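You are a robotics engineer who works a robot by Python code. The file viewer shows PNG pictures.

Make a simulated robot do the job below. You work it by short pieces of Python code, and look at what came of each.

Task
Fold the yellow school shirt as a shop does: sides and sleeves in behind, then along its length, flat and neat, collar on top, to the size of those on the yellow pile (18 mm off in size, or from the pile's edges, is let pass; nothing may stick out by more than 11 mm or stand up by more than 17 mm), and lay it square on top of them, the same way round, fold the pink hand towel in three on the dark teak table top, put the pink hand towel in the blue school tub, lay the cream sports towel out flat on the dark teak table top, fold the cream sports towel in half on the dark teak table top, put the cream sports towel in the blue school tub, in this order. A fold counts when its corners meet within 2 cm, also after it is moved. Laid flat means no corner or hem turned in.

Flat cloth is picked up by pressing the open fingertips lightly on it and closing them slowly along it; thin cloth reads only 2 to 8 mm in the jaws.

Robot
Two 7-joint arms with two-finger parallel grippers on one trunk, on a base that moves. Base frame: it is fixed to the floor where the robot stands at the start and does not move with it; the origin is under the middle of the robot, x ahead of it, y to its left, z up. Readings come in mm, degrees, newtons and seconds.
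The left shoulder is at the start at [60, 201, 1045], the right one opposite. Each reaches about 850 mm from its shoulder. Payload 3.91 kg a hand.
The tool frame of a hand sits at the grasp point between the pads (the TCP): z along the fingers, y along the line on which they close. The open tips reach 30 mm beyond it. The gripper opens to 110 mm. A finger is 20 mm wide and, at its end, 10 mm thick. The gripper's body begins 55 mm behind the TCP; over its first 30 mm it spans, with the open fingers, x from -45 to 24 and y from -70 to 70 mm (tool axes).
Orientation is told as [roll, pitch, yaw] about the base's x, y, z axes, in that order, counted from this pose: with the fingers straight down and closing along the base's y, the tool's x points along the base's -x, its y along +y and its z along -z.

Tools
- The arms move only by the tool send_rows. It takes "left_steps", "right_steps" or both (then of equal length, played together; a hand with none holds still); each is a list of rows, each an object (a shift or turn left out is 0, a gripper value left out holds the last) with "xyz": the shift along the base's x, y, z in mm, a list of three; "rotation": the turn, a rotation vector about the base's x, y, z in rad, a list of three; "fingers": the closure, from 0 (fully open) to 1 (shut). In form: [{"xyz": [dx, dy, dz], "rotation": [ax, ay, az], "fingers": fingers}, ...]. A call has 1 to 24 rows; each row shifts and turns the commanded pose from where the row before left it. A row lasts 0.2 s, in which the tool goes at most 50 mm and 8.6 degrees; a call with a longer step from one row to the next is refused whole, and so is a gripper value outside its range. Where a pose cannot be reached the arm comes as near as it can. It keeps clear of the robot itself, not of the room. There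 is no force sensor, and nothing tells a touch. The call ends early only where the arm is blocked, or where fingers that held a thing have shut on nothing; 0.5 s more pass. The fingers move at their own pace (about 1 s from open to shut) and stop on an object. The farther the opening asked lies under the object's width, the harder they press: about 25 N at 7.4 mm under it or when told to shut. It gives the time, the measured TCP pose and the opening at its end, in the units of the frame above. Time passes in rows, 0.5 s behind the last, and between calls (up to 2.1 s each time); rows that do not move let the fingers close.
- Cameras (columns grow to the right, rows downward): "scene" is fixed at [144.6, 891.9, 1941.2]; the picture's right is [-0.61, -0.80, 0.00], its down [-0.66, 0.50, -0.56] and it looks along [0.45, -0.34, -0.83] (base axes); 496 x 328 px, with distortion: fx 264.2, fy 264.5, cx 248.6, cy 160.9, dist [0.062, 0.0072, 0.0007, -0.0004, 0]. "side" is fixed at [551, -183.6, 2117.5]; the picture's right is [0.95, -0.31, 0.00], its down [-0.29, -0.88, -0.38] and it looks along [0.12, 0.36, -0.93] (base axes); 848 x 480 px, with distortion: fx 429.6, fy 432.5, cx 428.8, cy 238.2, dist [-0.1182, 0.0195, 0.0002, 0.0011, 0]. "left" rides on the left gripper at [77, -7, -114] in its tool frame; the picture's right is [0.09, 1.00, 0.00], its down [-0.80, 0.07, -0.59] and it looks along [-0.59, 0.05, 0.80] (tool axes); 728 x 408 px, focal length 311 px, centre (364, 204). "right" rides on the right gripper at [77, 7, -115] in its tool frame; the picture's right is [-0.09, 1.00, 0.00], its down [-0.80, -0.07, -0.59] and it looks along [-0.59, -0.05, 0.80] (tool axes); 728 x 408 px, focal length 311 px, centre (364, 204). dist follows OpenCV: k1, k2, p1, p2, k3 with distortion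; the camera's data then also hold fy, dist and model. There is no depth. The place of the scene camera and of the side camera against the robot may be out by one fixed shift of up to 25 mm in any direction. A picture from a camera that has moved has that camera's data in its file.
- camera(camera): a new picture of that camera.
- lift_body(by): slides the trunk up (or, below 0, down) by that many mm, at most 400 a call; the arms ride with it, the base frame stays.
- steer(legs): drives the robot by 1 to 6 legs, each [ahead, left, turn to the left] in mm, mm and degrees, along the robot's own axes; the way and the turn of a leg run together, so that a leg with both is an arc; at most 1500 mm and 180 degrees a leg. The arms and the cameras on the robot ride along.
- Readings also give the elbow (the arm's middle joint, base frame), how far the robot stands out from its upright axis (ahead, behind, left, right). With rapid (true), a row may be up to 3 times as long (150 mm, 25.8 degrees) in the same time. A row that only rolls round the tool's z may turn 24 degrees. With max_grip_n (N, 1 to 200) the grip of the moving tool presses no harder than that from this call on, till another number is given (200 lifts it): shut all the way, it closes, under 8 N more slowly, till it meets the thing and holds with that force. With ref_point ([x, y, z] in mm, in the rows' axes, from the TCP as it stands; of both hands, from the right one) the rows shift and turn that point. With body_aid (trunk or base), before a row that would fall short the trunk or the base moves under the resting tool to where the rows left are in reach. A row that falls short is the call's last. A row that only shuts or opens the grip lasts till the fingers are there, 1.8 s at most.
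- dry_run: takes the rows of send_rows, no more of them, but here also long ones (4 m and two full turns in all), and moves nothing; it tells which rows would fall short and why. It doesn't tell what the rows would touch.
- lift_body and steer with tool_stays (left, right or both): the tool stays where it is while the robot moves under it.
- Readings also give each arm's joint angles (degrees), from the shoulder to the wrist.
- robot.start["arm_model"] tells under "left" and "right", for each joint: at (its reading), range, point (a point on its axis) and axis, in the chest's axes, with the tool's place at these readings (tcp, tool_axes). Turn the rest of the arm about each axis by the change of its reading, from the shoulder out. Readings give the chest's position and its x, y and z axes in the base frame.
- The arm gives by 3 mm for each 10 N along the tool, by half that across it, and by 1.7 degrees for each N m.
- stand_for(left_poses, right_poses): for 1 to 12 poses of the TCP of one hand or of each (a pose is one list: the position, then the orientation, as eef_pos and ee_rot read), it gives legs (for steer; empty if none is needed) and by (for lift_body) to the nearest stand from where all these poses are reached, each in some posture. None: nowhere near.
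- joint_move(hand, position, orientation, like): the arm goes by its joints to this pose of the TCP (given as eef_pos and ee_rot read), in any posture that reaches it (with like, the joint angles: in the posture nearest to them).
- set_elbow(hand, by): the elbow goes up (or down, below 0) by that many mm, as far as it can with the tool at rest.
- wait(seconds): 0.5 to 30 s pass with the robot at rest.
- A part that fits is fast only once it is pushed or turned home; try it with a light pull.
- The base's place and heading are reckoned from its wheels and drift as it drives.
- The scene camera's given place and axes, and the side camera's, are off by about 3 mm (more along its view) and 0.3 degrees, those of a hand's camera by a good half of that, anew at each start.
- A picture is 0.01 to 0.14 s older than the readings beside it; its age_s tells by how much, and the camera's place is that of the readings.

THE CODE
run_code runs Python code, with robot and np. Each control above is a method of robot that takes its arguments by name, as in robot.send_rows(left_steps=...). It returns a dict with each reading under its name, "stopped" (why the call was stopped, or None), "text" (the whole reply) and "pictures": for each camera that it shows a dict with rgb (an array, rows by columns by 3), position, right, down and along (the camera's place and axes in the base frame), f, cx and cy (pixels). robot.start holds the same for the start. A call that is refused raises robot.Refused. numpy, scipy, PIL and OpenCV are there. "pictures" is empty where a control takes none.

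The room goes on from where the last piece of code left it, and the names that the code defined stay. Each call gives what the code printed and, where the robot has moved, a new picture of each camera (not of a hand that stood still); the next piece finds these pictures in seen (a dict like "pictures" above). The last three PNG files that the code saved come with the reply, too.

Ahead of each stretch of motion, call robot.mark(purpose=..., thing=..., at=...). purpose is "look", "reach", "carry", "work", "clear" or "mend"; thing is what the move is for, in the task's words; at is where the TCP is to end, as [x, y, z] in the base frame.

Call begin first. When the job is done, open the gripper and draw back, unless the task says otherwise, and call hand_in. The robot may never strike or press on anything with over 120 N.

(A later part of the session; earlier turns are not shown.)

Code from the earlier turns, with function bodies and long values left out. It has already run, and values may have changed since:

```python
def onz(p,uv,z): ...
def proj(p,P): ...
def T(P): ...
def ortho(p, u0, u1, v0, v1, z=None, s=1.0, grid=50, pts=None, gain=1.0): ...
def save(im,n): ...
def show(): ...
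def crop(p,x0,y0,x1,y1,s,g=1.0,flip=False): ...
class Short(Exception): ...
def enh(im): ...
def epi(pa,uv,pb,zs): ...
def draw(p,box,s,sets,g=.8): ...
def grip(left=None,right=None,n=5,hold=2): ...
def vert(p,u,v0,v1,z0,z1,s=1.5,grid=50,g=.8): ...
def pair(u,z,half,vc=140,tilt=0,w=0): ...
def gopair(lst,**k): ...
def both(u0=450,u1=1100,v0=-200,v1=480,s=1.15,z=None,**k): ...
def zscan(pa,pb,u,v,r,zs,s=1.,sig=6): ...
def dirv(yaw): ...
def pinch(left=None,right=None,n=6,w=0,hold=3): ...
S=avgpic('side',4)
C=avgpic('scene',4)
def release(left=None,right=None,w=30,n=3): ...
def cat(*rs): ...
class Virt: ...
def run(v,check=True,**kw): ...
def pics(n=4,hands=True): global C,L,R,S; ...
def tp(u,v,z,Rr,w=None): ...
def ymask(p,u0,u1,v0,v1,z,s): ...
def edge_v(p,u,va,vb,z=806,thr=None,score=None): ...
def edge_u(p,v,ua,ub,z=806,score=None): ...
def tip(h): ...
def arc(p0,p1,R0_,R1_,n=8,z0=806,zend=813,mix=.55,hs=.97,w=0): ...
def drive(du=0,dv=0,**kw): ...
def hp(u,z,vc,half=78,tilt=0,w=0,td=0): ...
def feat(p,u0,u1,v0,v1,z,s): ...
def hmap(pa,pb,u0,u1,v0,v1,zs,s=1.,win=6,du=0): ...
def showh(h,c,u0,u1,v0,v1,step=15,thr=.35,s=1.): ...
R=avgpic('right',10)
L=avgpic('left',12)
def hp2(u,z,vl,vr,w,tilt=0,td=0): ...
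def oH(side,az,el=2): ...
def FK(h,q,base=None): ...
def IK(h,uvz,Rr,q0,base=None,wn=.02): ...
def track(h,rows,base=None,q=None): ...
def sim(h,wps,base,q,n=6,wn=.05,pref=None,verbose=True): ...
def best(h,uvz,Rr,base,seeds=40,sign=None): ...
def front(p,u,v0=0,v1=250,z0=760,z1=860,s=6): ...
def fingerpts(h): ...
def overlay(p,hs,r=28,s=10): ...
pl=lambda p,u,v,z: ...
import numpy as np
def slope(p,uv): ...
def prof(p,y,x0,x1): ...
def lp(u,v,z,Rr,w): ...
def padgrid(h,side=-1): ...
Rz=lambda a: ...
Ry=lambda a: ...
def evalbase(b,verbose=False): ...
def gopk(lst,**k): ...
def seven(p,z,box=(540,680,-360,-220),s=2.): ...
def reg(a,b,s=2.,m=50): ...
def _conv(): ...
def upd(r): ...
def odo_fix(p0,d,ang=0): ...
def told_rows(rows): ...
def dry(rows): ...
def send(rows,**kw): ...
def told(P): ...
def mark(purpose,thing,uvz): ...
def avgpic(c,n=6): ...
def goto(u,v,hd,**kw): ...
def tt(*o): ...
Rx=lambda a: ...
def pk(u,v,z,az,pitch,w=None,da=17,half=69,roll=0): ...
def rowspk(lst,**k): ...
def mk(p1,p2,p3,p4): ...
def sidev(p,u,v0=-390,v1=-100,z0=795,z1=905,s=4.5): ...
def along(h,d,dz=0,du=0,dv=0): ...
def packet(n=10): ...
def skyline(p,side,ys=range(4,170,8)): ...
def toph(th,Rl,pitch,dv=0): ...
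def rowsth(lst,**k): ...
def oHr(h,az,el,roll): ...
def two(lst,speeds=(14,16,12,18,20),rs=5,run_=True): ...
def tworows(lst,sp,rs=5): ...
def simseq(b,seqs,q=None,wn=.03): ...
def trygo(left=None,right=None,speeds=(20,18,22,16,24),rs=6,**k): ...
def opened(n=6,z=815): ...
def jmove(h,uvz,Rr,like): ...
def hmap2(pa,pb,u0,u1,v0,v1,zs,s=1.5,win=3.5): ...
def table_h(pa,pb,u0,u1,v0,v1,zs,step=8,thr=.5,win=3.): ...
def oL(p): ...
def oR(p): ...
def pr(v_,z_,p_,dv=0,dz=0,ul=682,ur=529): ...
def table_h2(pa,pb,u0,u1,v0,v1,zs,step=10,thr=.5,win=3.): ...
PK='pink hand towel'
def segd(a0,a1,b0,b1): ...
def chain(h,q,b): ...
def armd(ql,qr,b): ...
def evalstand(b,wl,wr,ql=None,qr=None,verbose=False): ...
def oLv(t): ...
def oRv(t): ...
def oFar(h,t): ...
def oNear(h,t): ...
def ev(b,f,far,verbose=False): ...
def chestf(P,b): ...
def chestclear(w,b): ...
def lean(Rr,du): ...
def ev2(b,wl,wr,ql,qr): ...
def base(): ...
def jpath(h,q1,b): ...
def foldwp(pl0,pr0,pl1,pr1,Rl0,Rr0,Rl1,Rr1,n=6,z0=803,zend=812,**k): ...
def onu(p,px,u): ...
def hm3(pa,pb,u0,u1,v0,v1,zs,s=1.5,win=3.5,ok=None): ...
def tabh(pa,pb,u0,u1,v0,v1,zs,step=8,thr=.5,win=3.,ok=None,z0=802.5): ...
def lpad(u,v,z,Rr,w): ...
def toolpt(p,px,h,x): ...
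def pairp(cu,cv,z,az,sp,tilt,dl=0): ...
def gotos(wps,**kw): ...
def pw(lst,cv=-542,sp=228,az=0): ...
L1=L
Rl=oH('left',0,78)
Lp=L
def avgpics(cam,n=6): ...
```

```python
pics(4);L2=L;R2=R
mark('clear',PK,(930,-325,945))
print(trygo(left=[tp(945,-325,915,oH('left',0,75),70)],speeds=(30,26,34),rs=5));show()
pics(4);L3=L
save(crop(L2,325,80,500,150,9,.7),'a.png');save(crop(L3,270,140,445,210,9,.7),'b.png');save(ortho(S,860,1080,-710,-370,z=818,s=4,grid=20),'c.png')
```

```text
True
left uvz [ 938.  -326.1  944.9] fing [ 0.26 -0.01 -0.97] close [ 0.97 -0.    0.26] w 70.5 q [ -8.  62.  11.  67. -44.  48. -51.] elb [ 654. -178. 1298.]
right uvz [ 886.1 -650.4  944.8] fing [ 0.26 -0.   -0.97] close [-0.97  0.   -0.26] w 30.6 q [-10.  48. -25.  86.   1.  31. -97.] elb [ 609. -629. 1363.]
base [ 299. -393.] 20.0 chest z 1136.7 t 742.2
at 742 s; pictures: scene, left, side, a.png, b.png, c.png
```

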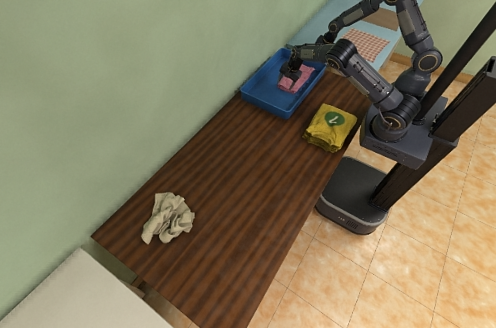

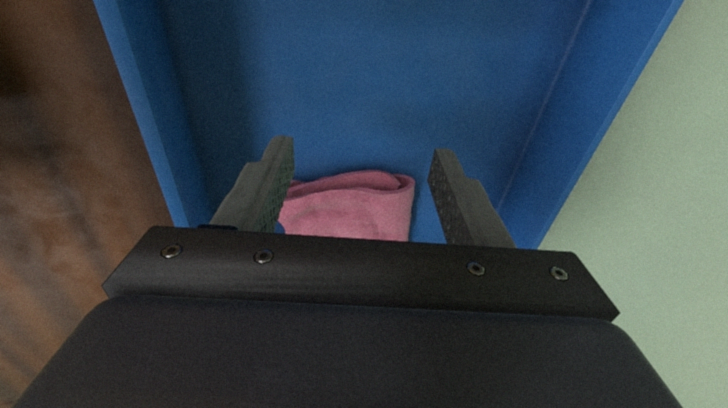

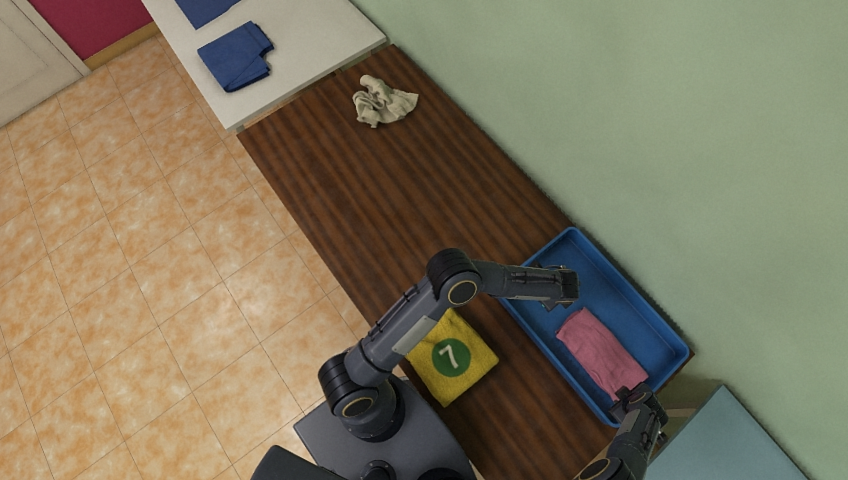

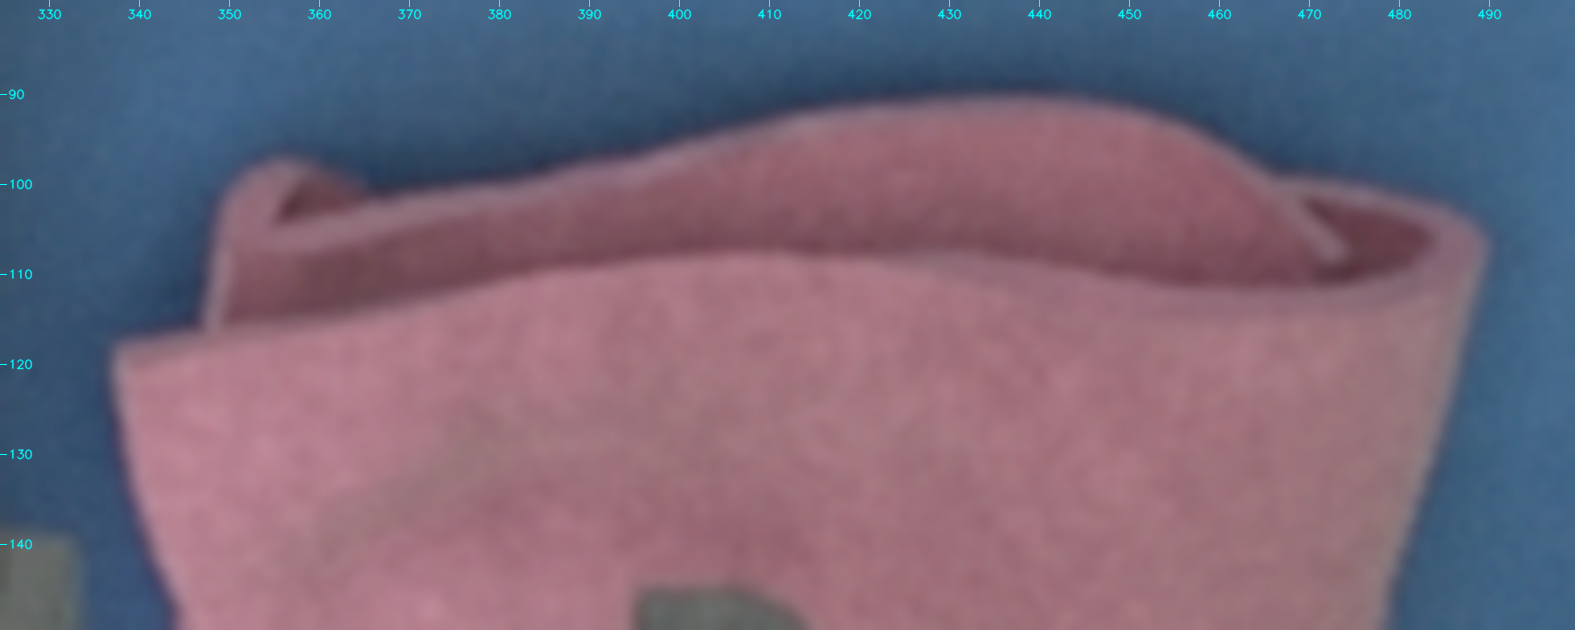

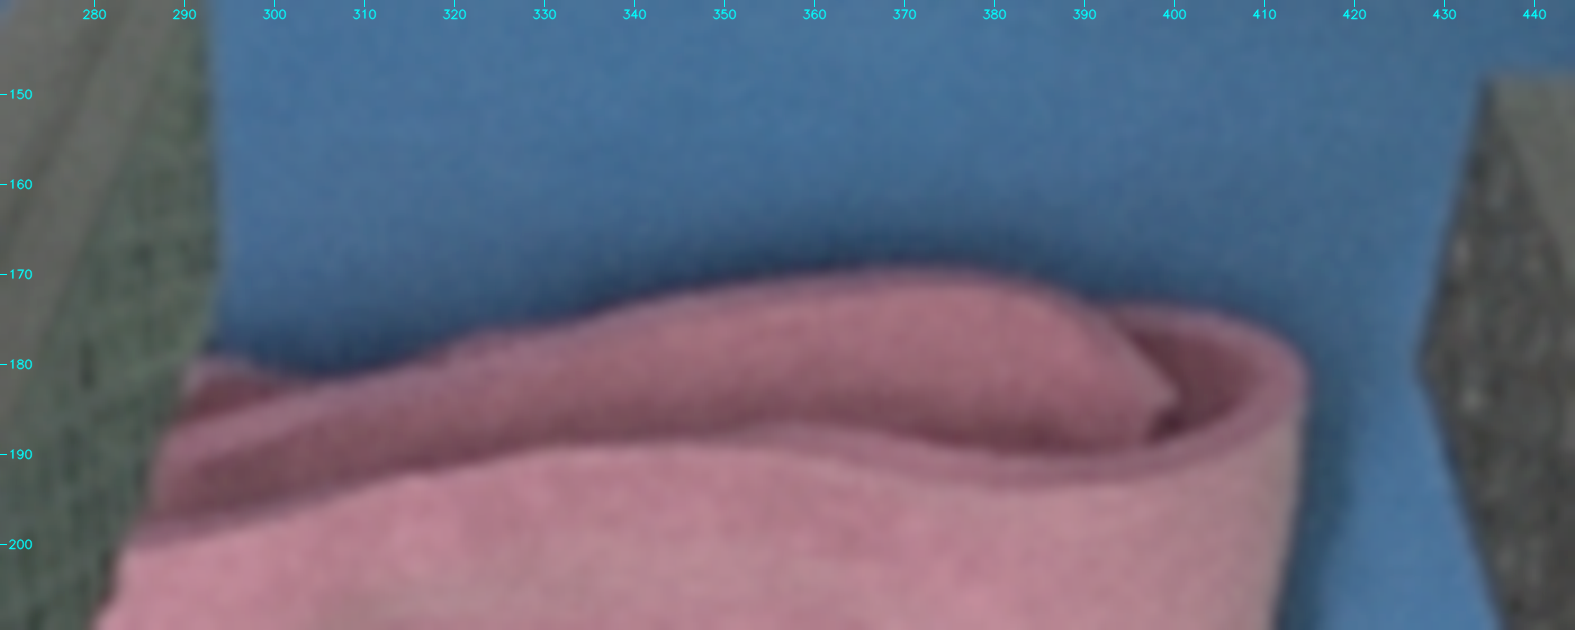

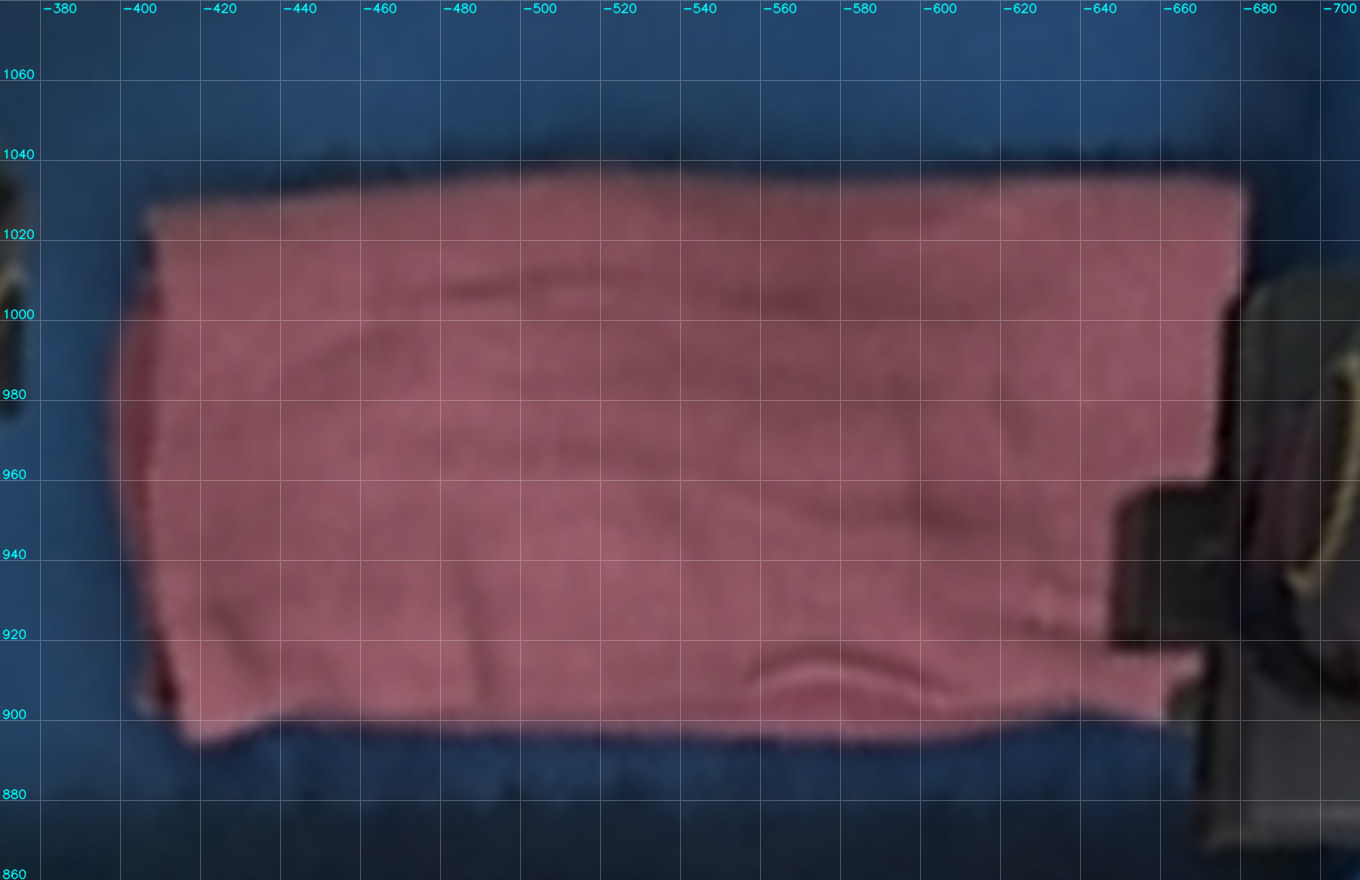

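```python
def dens(pl,n=20):
    pl=np.array(pl,float);return np.vstack([np.linspace(pl[i],pl[i+1],n,endpoint=False) for i in range(len(pl)-1)]+[pl[-1:]])
def curve3(pa,la,pb,lb,zs=np.arange(804,850,.25)):
    B=dens(lb);out=[]
    for px in la:
        P=np.array([onz(pa,px,z) for z in zs]);q=proj(pb,P)
        d=np.linalg.norm(q[:,None]-B[None],axis=2).min(1);i=d.argmin();out.append(np.r_[T(P[i]),d[i]])
    return np.array(out)
np.set_printoptions(suppress=True,precision=1)
top=curve3(L2,[(338,119),(350,117),(365,114),(380,110),(395,108.3),(410,107.6),(430,109),(445,112),(460,113),(475,112.5),(483,110.5)],L3,[(270,202),(283,199),(295,197.5),(310,193),(330,189.3),(345,188.5),(358,187.7),(370,190),(383,192),(395,191),(405,188),(411.5,183)])
bot=curve3(L2,[(486.5,106.5),(483,103),(475,100.8),(466,100)],L3,[(411.5,183),(411,178.5),(404,175),(393,173.8),(385,174)])
inn=curve3(L2,[(474,108),(468,102),(460,96),(450,92),(435,90.5),(420,92),(405,95.5),(395,98),(380,101),(365,104),(354,106)],L3,[(400,184),(395,178),(388,173),(378,170),(368,169.5),(355,171),(340,173.5),(330,176.5),(315,180),(300,185),(290,189),(285,191)])
for a in (top,bot,inn): print(a, np.linalg.norm(np.diff(a[:,:3],axis=0),axis=1).sum())
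print(tt((L2,(364,100)),(L3,(304,181))),tt((L2,(357,98.5)),(L3,(294,180))))
```

```text
[[ 893.9 -417.8  822.5    0.1]
 [ 903.6 -416.5  822.     0.1]
 [ 914.3 -412.5  826.2    0. ]
 [ 926.3 -409.4  826.2    0.2]
 [ 939.5 -408.9  824.     0.1]
 [ 952.6 -408.5  823.5    0.2]
 [ 972.  -410.6  821.     0. ]
 [ 984.  -411.6  825.5    0.2]
 [ 994.4 -410.2  831.5    0. ]
 [1010.7 -411.   828.5    0.1]
 [1027.9 -414.2  815.5    0. ]] 143.8845057257677
[[1024.9 -408.1  822.2    0.1]
 [1026.1 -407.8  814.5    0.1]
 [1022.  -408.   808.     0.1]
 [1014.2 -408.2  805.5    0.2]] 23.7383183497956
[[1014.  -410.   820.8    0. ]
 [1010.5 -406.8  814.8    0.2]
 [1003.6 -403.   810.8    0.2]
 [ 994.1 -400.2  808.8    0.1]
 [ 979.2 -399.   809.2    0. ]
 [ 966.2 -400.7  808.2    0.1]
 [ 954.3 -404.6  805.5    0. ]
 [ 945.3 -406.5  806.2    0.2]
 [ 932.4 -409.2  806.     0.1]
 [ 917.2 -408.8  814.2    0.1]
 [ 906.1 -407.6  822.2    0. ]] 120.96445387166325
(array([ 922.6, -412.4,  798.5]), [2.2, 2.2]) (array([ 914.2, -409. ,  802.4]), [0.9, 0.9])
at 742 s; pictures: none, as the robot has not moved
```

```python
mark('mend',PK,(920,-419,848))
Rl=oH('left',0,80);Rr=oH('right',0,80)
print(trygo(left=[tp(922,-400,885,Rl,10),tp(909,-430,845,Rl,0),tp(909,-430,832,Rl,0)],right=[tp(905,-653,885,Rr,10),tp(912,-655,845,Rr,0),tp(912,-655,832,Rr,0)],speeds=(26,24,28),rs=5))
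print(trygo(left=[tp(909,-430,819,Rl,0),tp(914,-426,818.5,Rl,0),tp(922,-419,818.5,Rl,0)],right=[tp(912,-655,819,Rr,0),tp(917,-656,818.5,Rr,0),tp(925,-657,818.5,Rr,0)],speeds=(5,6,4),rs=5));show()
pics(2);Lp=L;Rp=R
save(crop(Lp,300,70,600,200,5,.75),'a.png');save(crop(Rp,130,60,430,190,5,.7),'b.png')
```

```text
True
True
left uvz [ 916.8 -421.   849.1] fing [ 0.2 -0.  -1. ] close [1.  0.  0.2] w 0.0 q [-15.  80.  10.  56. -43.  49. -45.] elb [ 678. -253. 1224.]
right uvz [ 919.4 -657.3  848.7] fing [ 0.2 -0.  -1. ] close [-1.  -0.  -0.2] w 0.0 q [ -3.  65. -23.  70.   3.  34. -99.] elb [ 666. -628. 1278.]
base [ 299. -393.] 20.0 chest z 1137.9 t 746.0
at 746 s; pictures: scene, right, left, side, a.png, b.png
```

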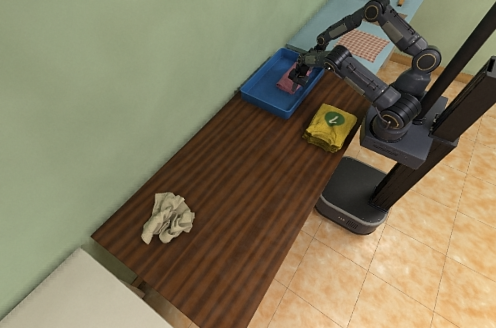

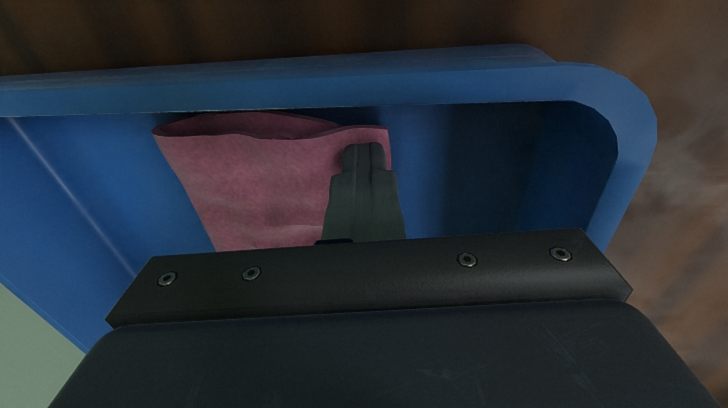

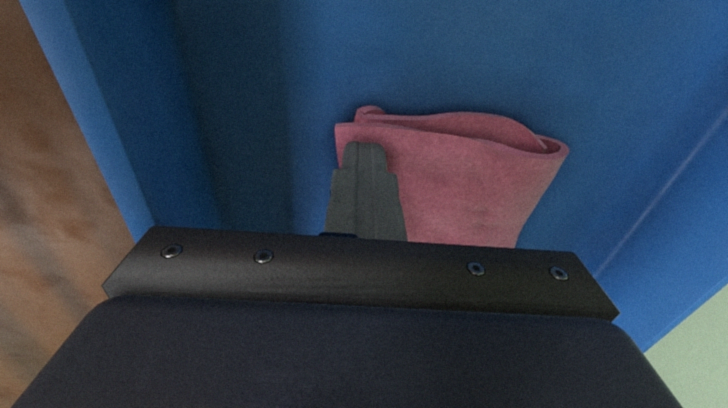

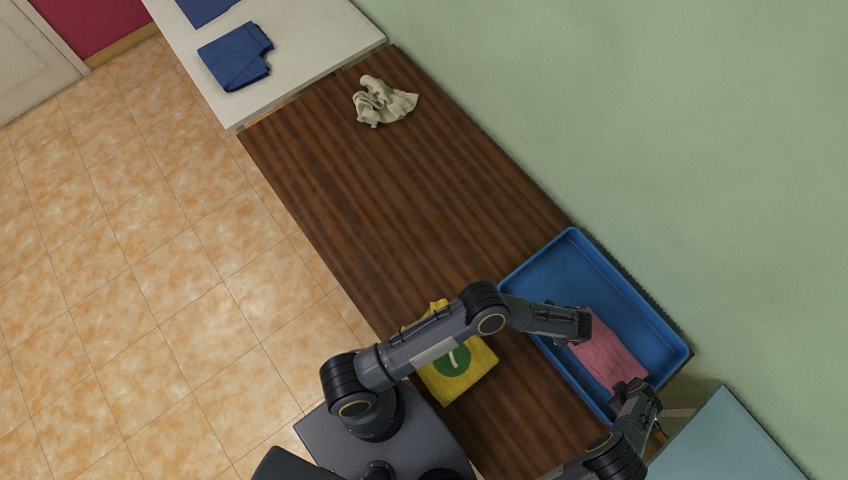

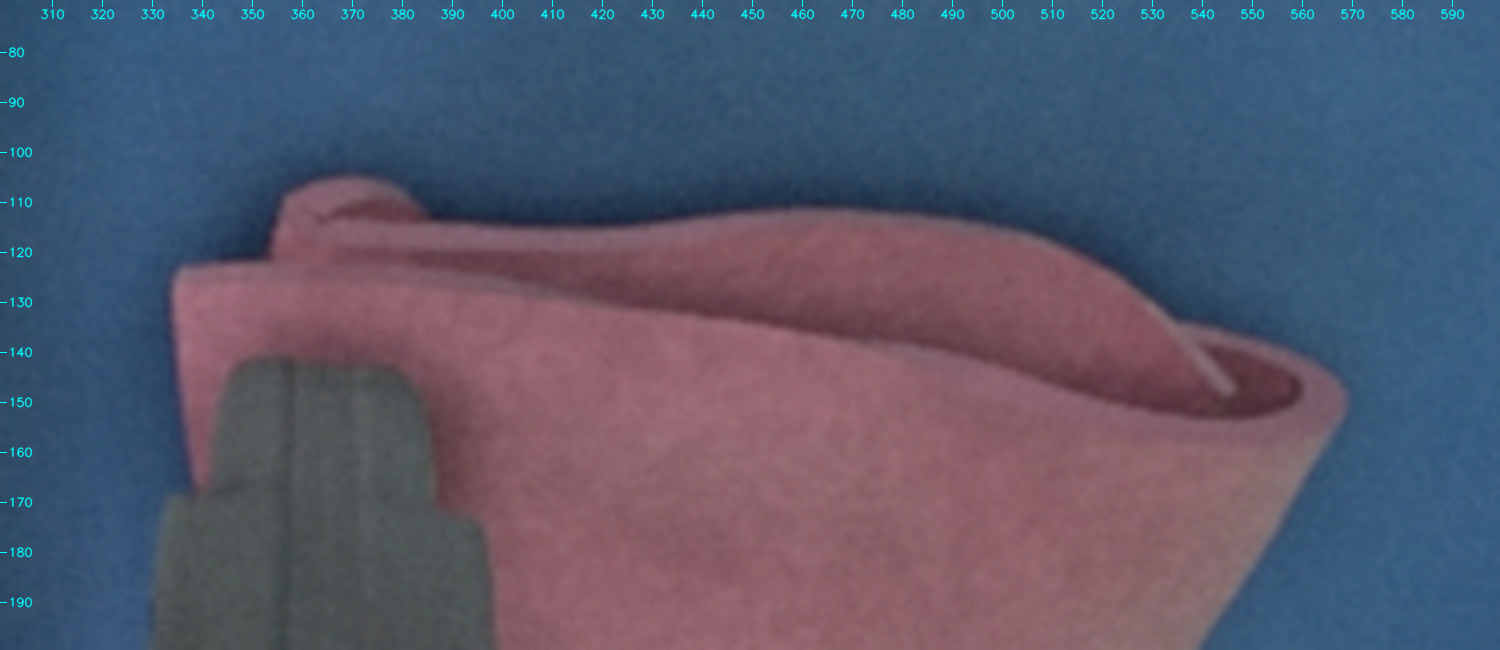

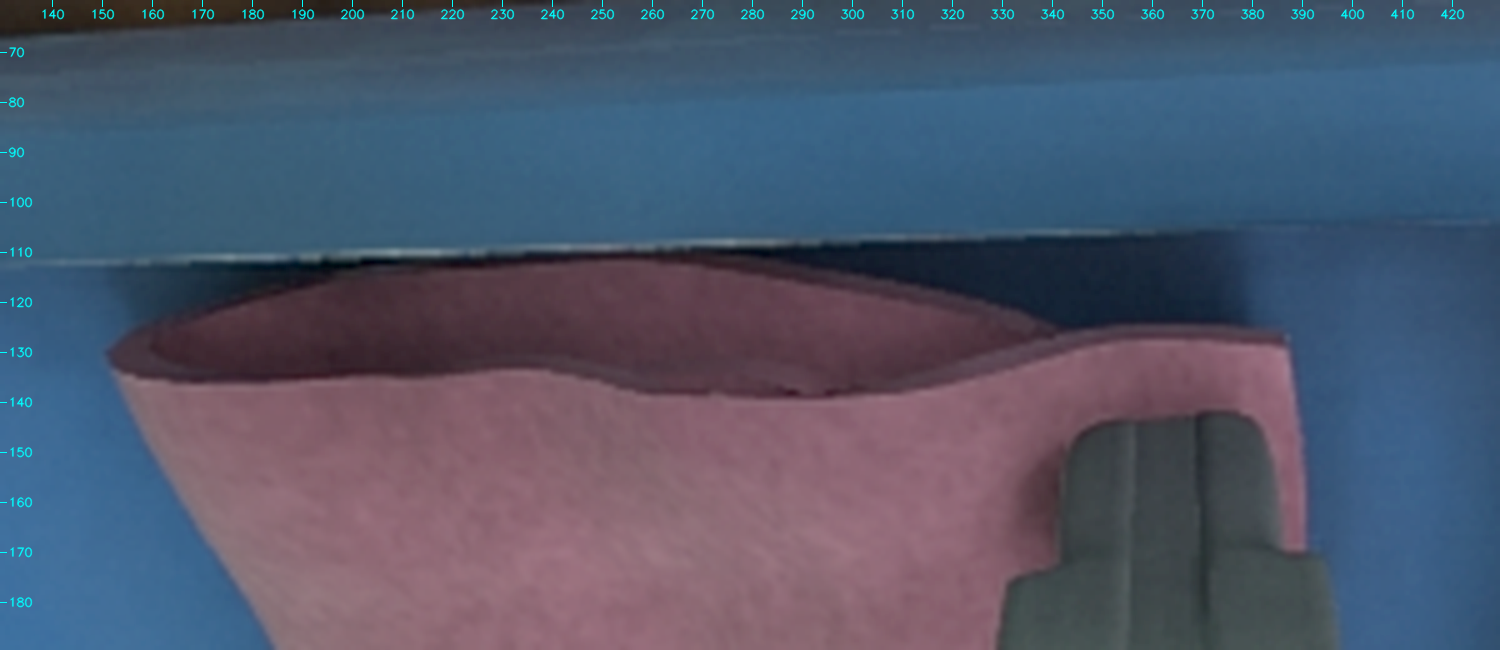

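```python
for n,px,zs in [('top corner L',(335,124),(818,821)),('fold1 end L',(356,110),(808,812)),('inner corner',(546,148),(816,820)),('fold2 L',(564,150),(816,820))]:
    print(n,[np.round(T(onz(Lp,px,z))) for z in zs])
for n,px,zs in [('top corner R',(387,127),(818,821)),('bottom edge R',(340,126),(806,808)),('fold2 R',(155,130),(812,816))]:
    print(n,[np.round(T(onz(Rp,px,z))) for z in zs])
mark('clear',PK,(915,-410,905))
print(trygo(left=[tp(922,-419,840,Rl,0),tp(920,-408,878,Rl,30)],right=[tp(925,-657,840,Rr,0),tp(922,-665,878,Rr,30)],speeds=(16,18,14),rs=5));show()
pics(3);L2=L;R2=R
save(crop(L,290,50,560,190,5,.75),'a.png');save(crop(R,170,50,440,190,5,.7),'b.png')
```

```text
top corner L [array([ 906., -403.,  818.]), array([ 906., -402.,  821.])]
fold1 end L [array([ 917., -400.,  808.]), array([ 917., -399.,  812.])]
inner corner [array([1030., -416.,  816.]), array([1026., -414.,  820.])]
fold2 L [array([1042., -418.,  816.]), array([1038., -416.,  820.])]
top corner R [array([ 911., -675.,  818.]), array([ 911., -676.,  821.])]
bottom edge R [array([ 938., -671.,  806.]), array([ 938., -671.,  808.])]
fold2 R [array([1049., -672.,  812.]), array([1045., -674.,  816.])]
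True
left uvz [ 914.9 -409.9  908.1] fing [ 0.2 -0.  -1. ] close [1.  0.  0.2] w 30.0 q [-16.  72.  10.  60. -41.  53. -46.] elb [ 668. -236. 1266.]
right uvz [ 915.4 -665.7  908.6] fing [ 0.2 -0.  -1. ] close [-1.  -0.  -0.2] w 30.3 q [ -5.  57. -24.  73.   2.  39. -99.] elb [ 643. -634. 1318.]
base [ 299. -393.] 20.0 chest z 1137.8 t 747.5
at 747 s; pictures: scene, right, left, side, a.png, b.png
```

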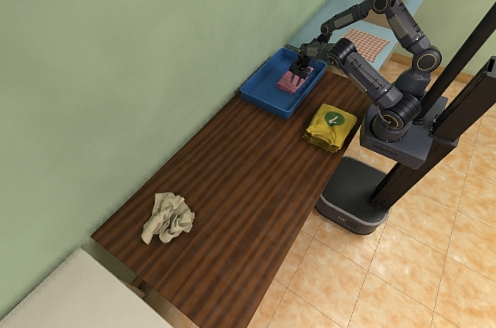

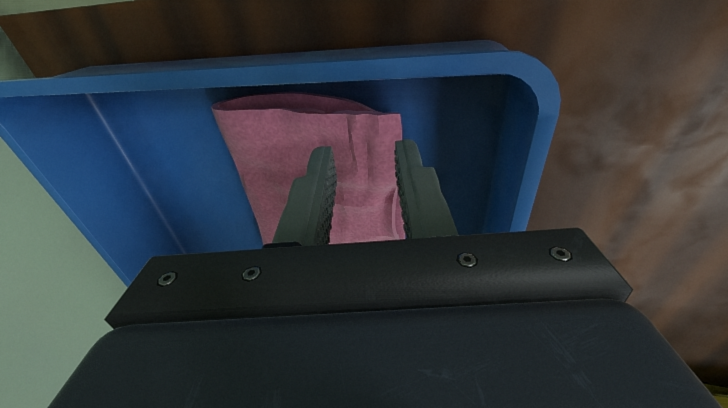

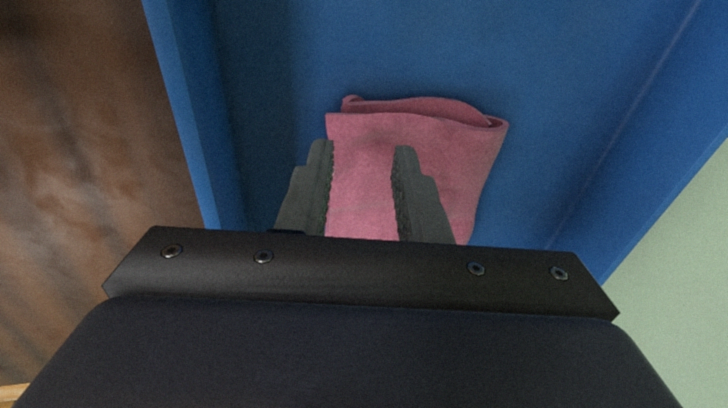

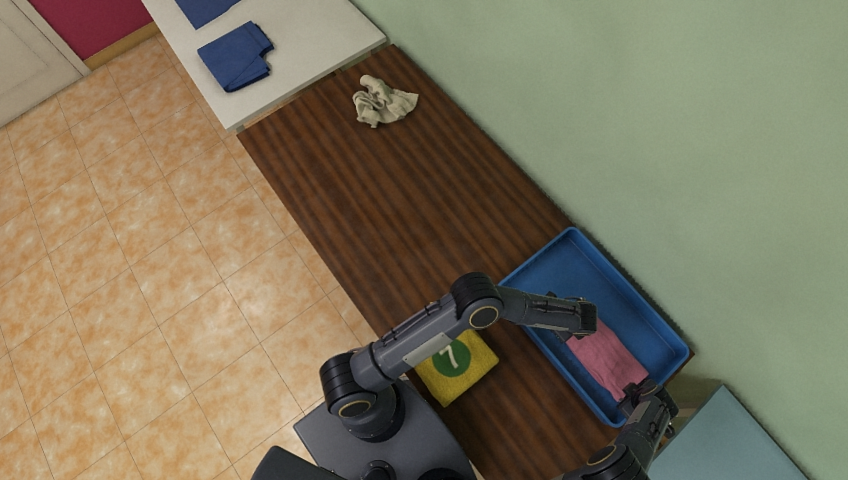

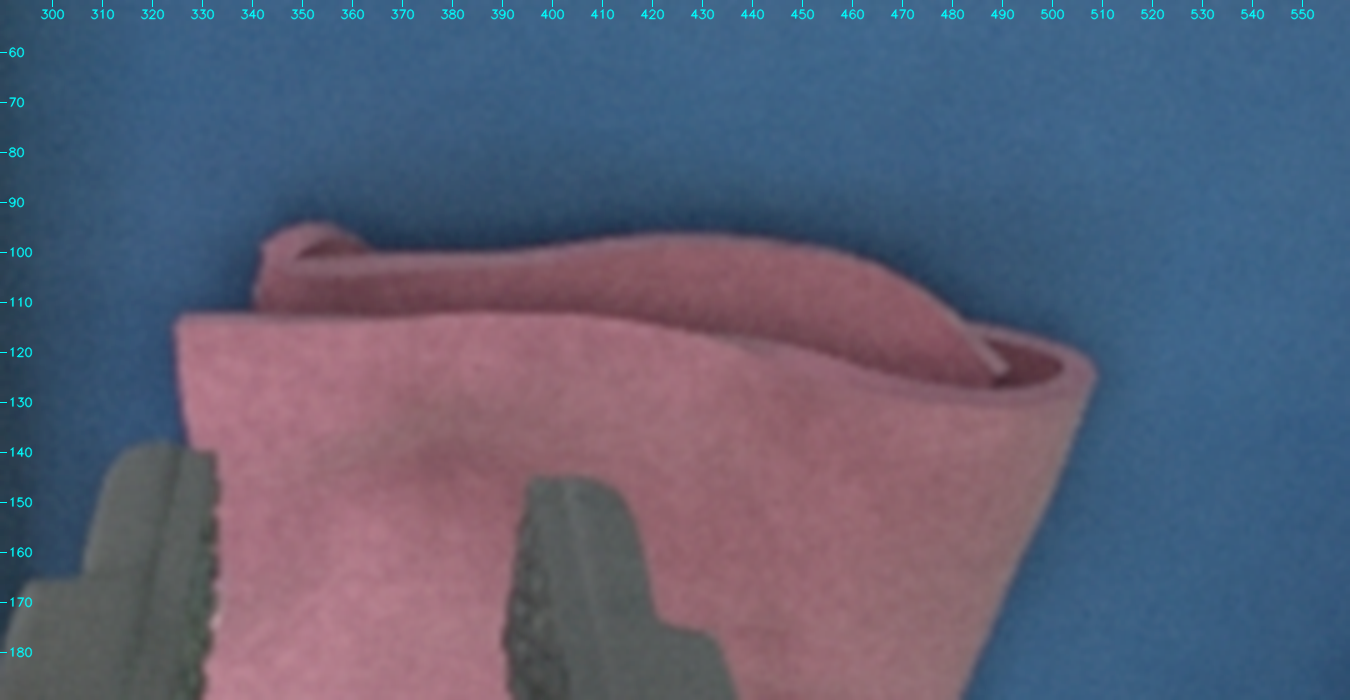

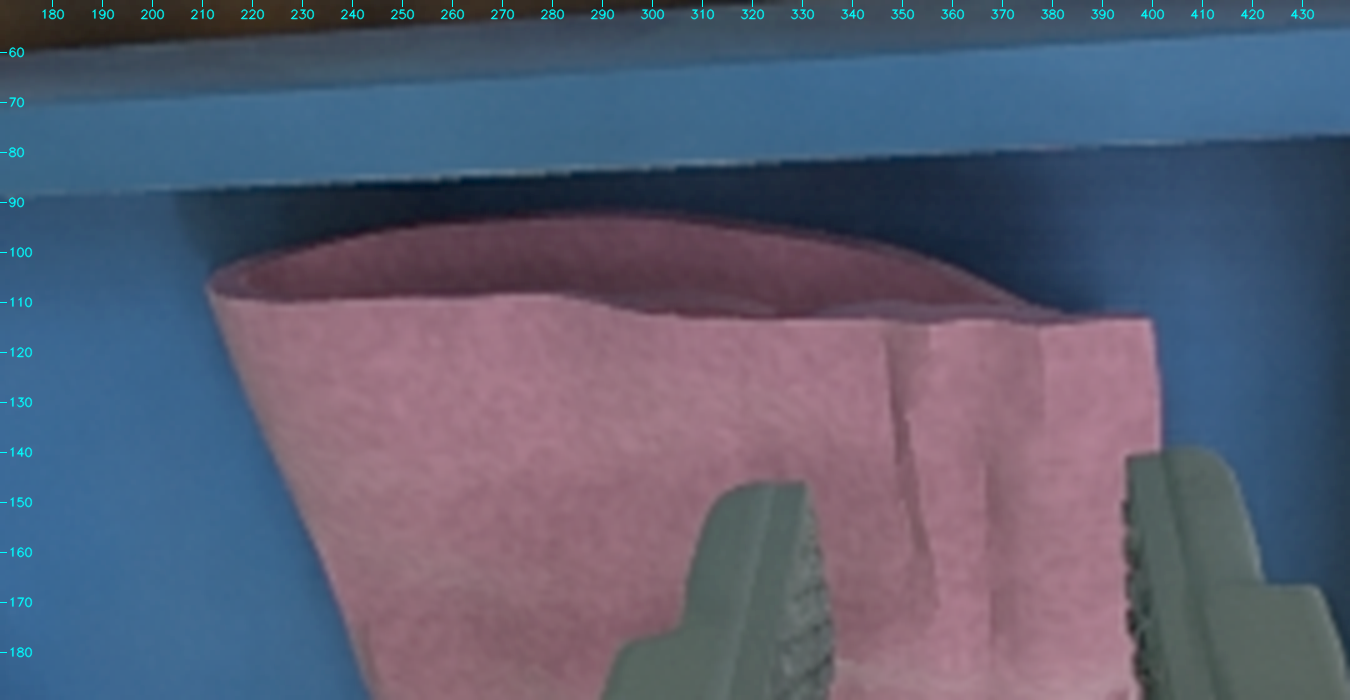

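```python
print(np.round(T(onz(L,(325,113),822))),np.round(T(onz(L,(342,100),810))),np.round(T(onz(R,(400,114),821))))
mark('mend',PK,(907,-418,842))
Rl=oH('left',0,80);Rr=oH('right',0,80)
print(trygo(left=[tp(891,-417,845,Rl,0),tp(887,-418,822,Rl,0),tp(888,-418,813,Rl,0)],right=[tp(895,-660,845,Rr,0),tp(892,-659,822,Rr,0),tp(893,-659,813,Rr,0)],speeds=(16,18,14),rs=5))
pics(2);La=L;Ra=R
print(trygo(left=[tp(911,-418,813,Rl,0)],right=[tp(917,-659,813,Rr,0)],speeds=(4,5,3.5),rs=5));show()
pics(2);Lp=L;Rp=R
save(np.vstack([crop(La,320,90,620,190,5,.75),crop(Lp,320,90,620,190,5,.75)]),'a.png');save(np.vstack([crop(Ra,110,90,410,190,5,.7),crop(Rp,110,90,410,190,5,.7)]),'b.png')
```

```text
[ 903. -408.  822.] [ 915. -403.  810.] [ 906. -668.  821.]
True
True
left uvz [ 905.8 -419.2  843.1] fing [ 0.2 -0.  -1. ] close [1.  0.  0.2] w 0.0 q [-15.  79.   9.  59. -44.  47. -43.] elb [ 678. -249. 1229.]
right uvz [ 910.4 -659.3  843.4] fing [ 0.2 -0.  -1. ] close [-1.  -0.  -0.2] w 0.0 q [ -2.  64. -22.  73.   1.  32. -98.] elb [ 665. -635. 1279.]
base [ 299. -393.] 20.0 chest z 1137.3 t 750.9
at 751 s; pictures: scene, right, left, side, a.png, b.png
```

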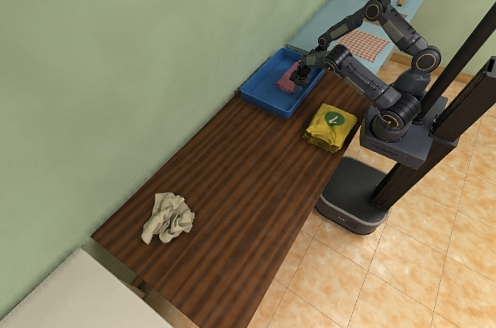

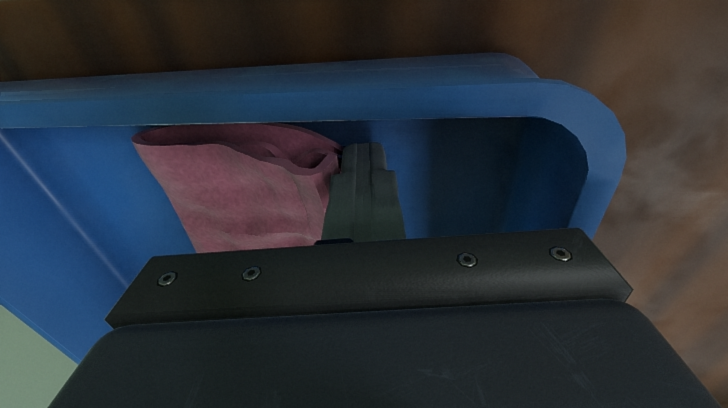

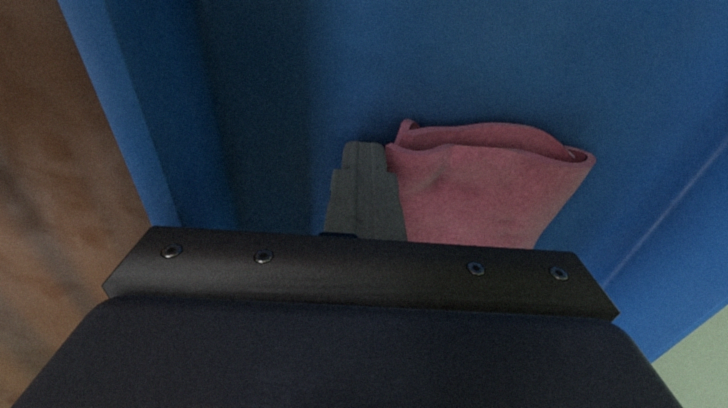

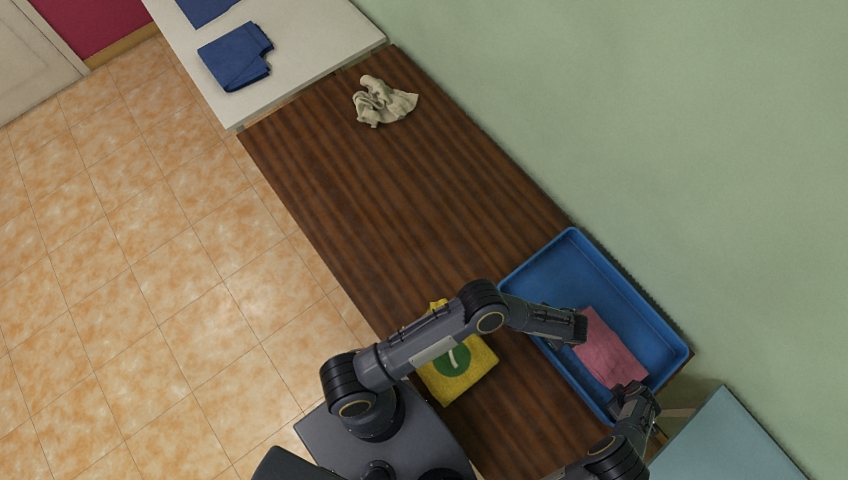

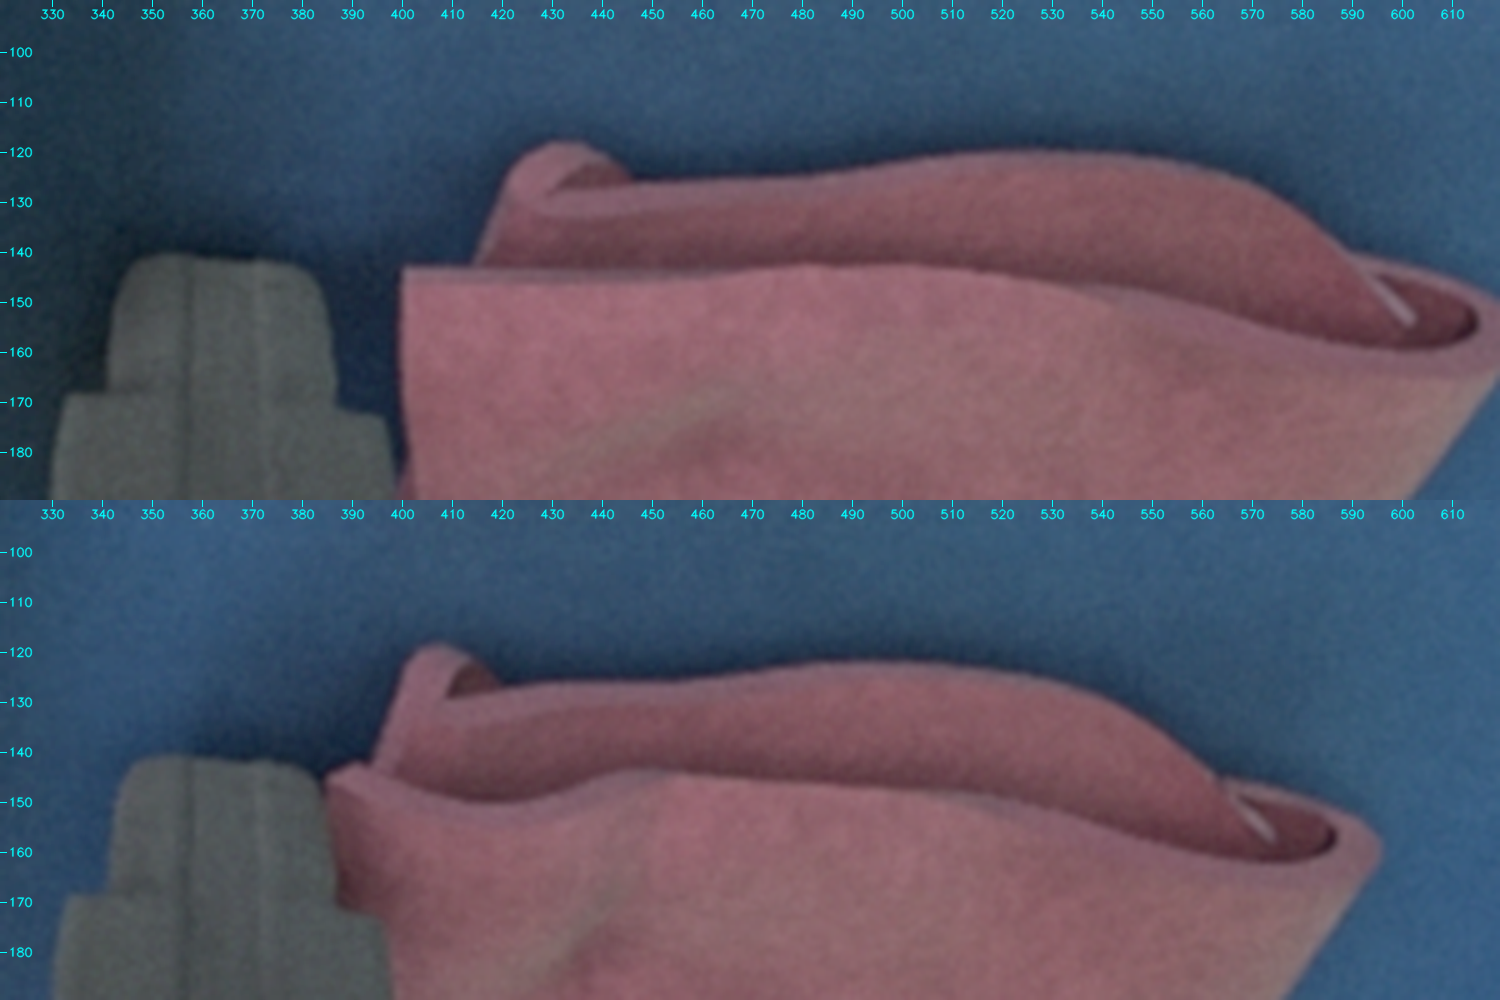

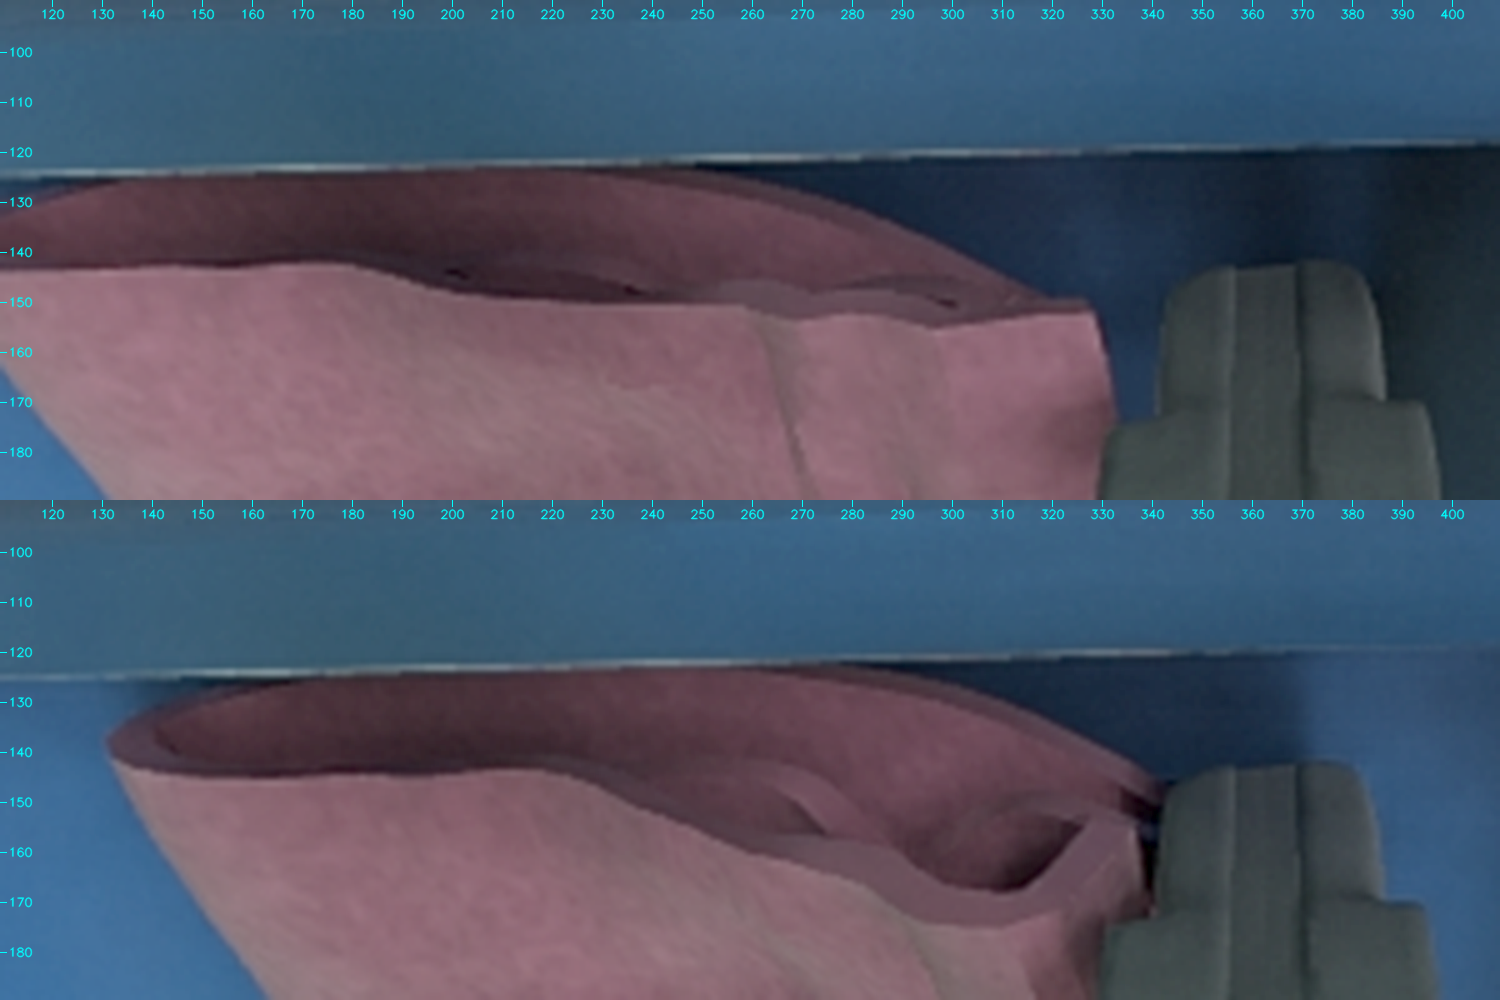

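```python
mark('clear',PK,(915,-410,905))
print(trygo(left=[tp(913,-418,840,Rl,0)],right=[tp(918,-659,840,Rr,0)],speeds=(7,8,6),rs=5))
print(trygo(left=[tp(914,-416,855,Rl,5),tp(920,-408,878,Rl,44)],right=[tp(919,-660,855,Rr,5),tp(922,-665,878,Rr,44)],speeds=(16,18,14),rs=5));show()
pics(3);L3=L;R3=R
save(np.vstack([crop(L2,290,80,560,160,5,.75),crop(L,290,80,560,160,5,.75)]),'a.png');save(np.vstack([crop(R2,170,80,440,160,5,.7),crop(R,170,80,440,160,5,.7)]),'b.png')
```

```text
True
True
left uvz [ 915.1 -410.3  908.4] fing [ 0.2  0.  -1. ] close [1.  0.  0.2] w 43.8 q [-16.  72.  11.  60. -42.  53. -46.] elb [ 668. -236. 1265.]
right uvz [ 915.  -665.2  908.4] fing [ 0.2 -0.  -1. ] close [-1.   0.  -0.2] w 44.3 q [ -6.  57. -25.  73.   3.  39. -99.] elb [ 644. -630. 1317.]
base [ 299. -393.] 20.0 chest z 1137.0 t 753.5
at 754 s; pictures: scene, right, left, side, a.png, b.png
```

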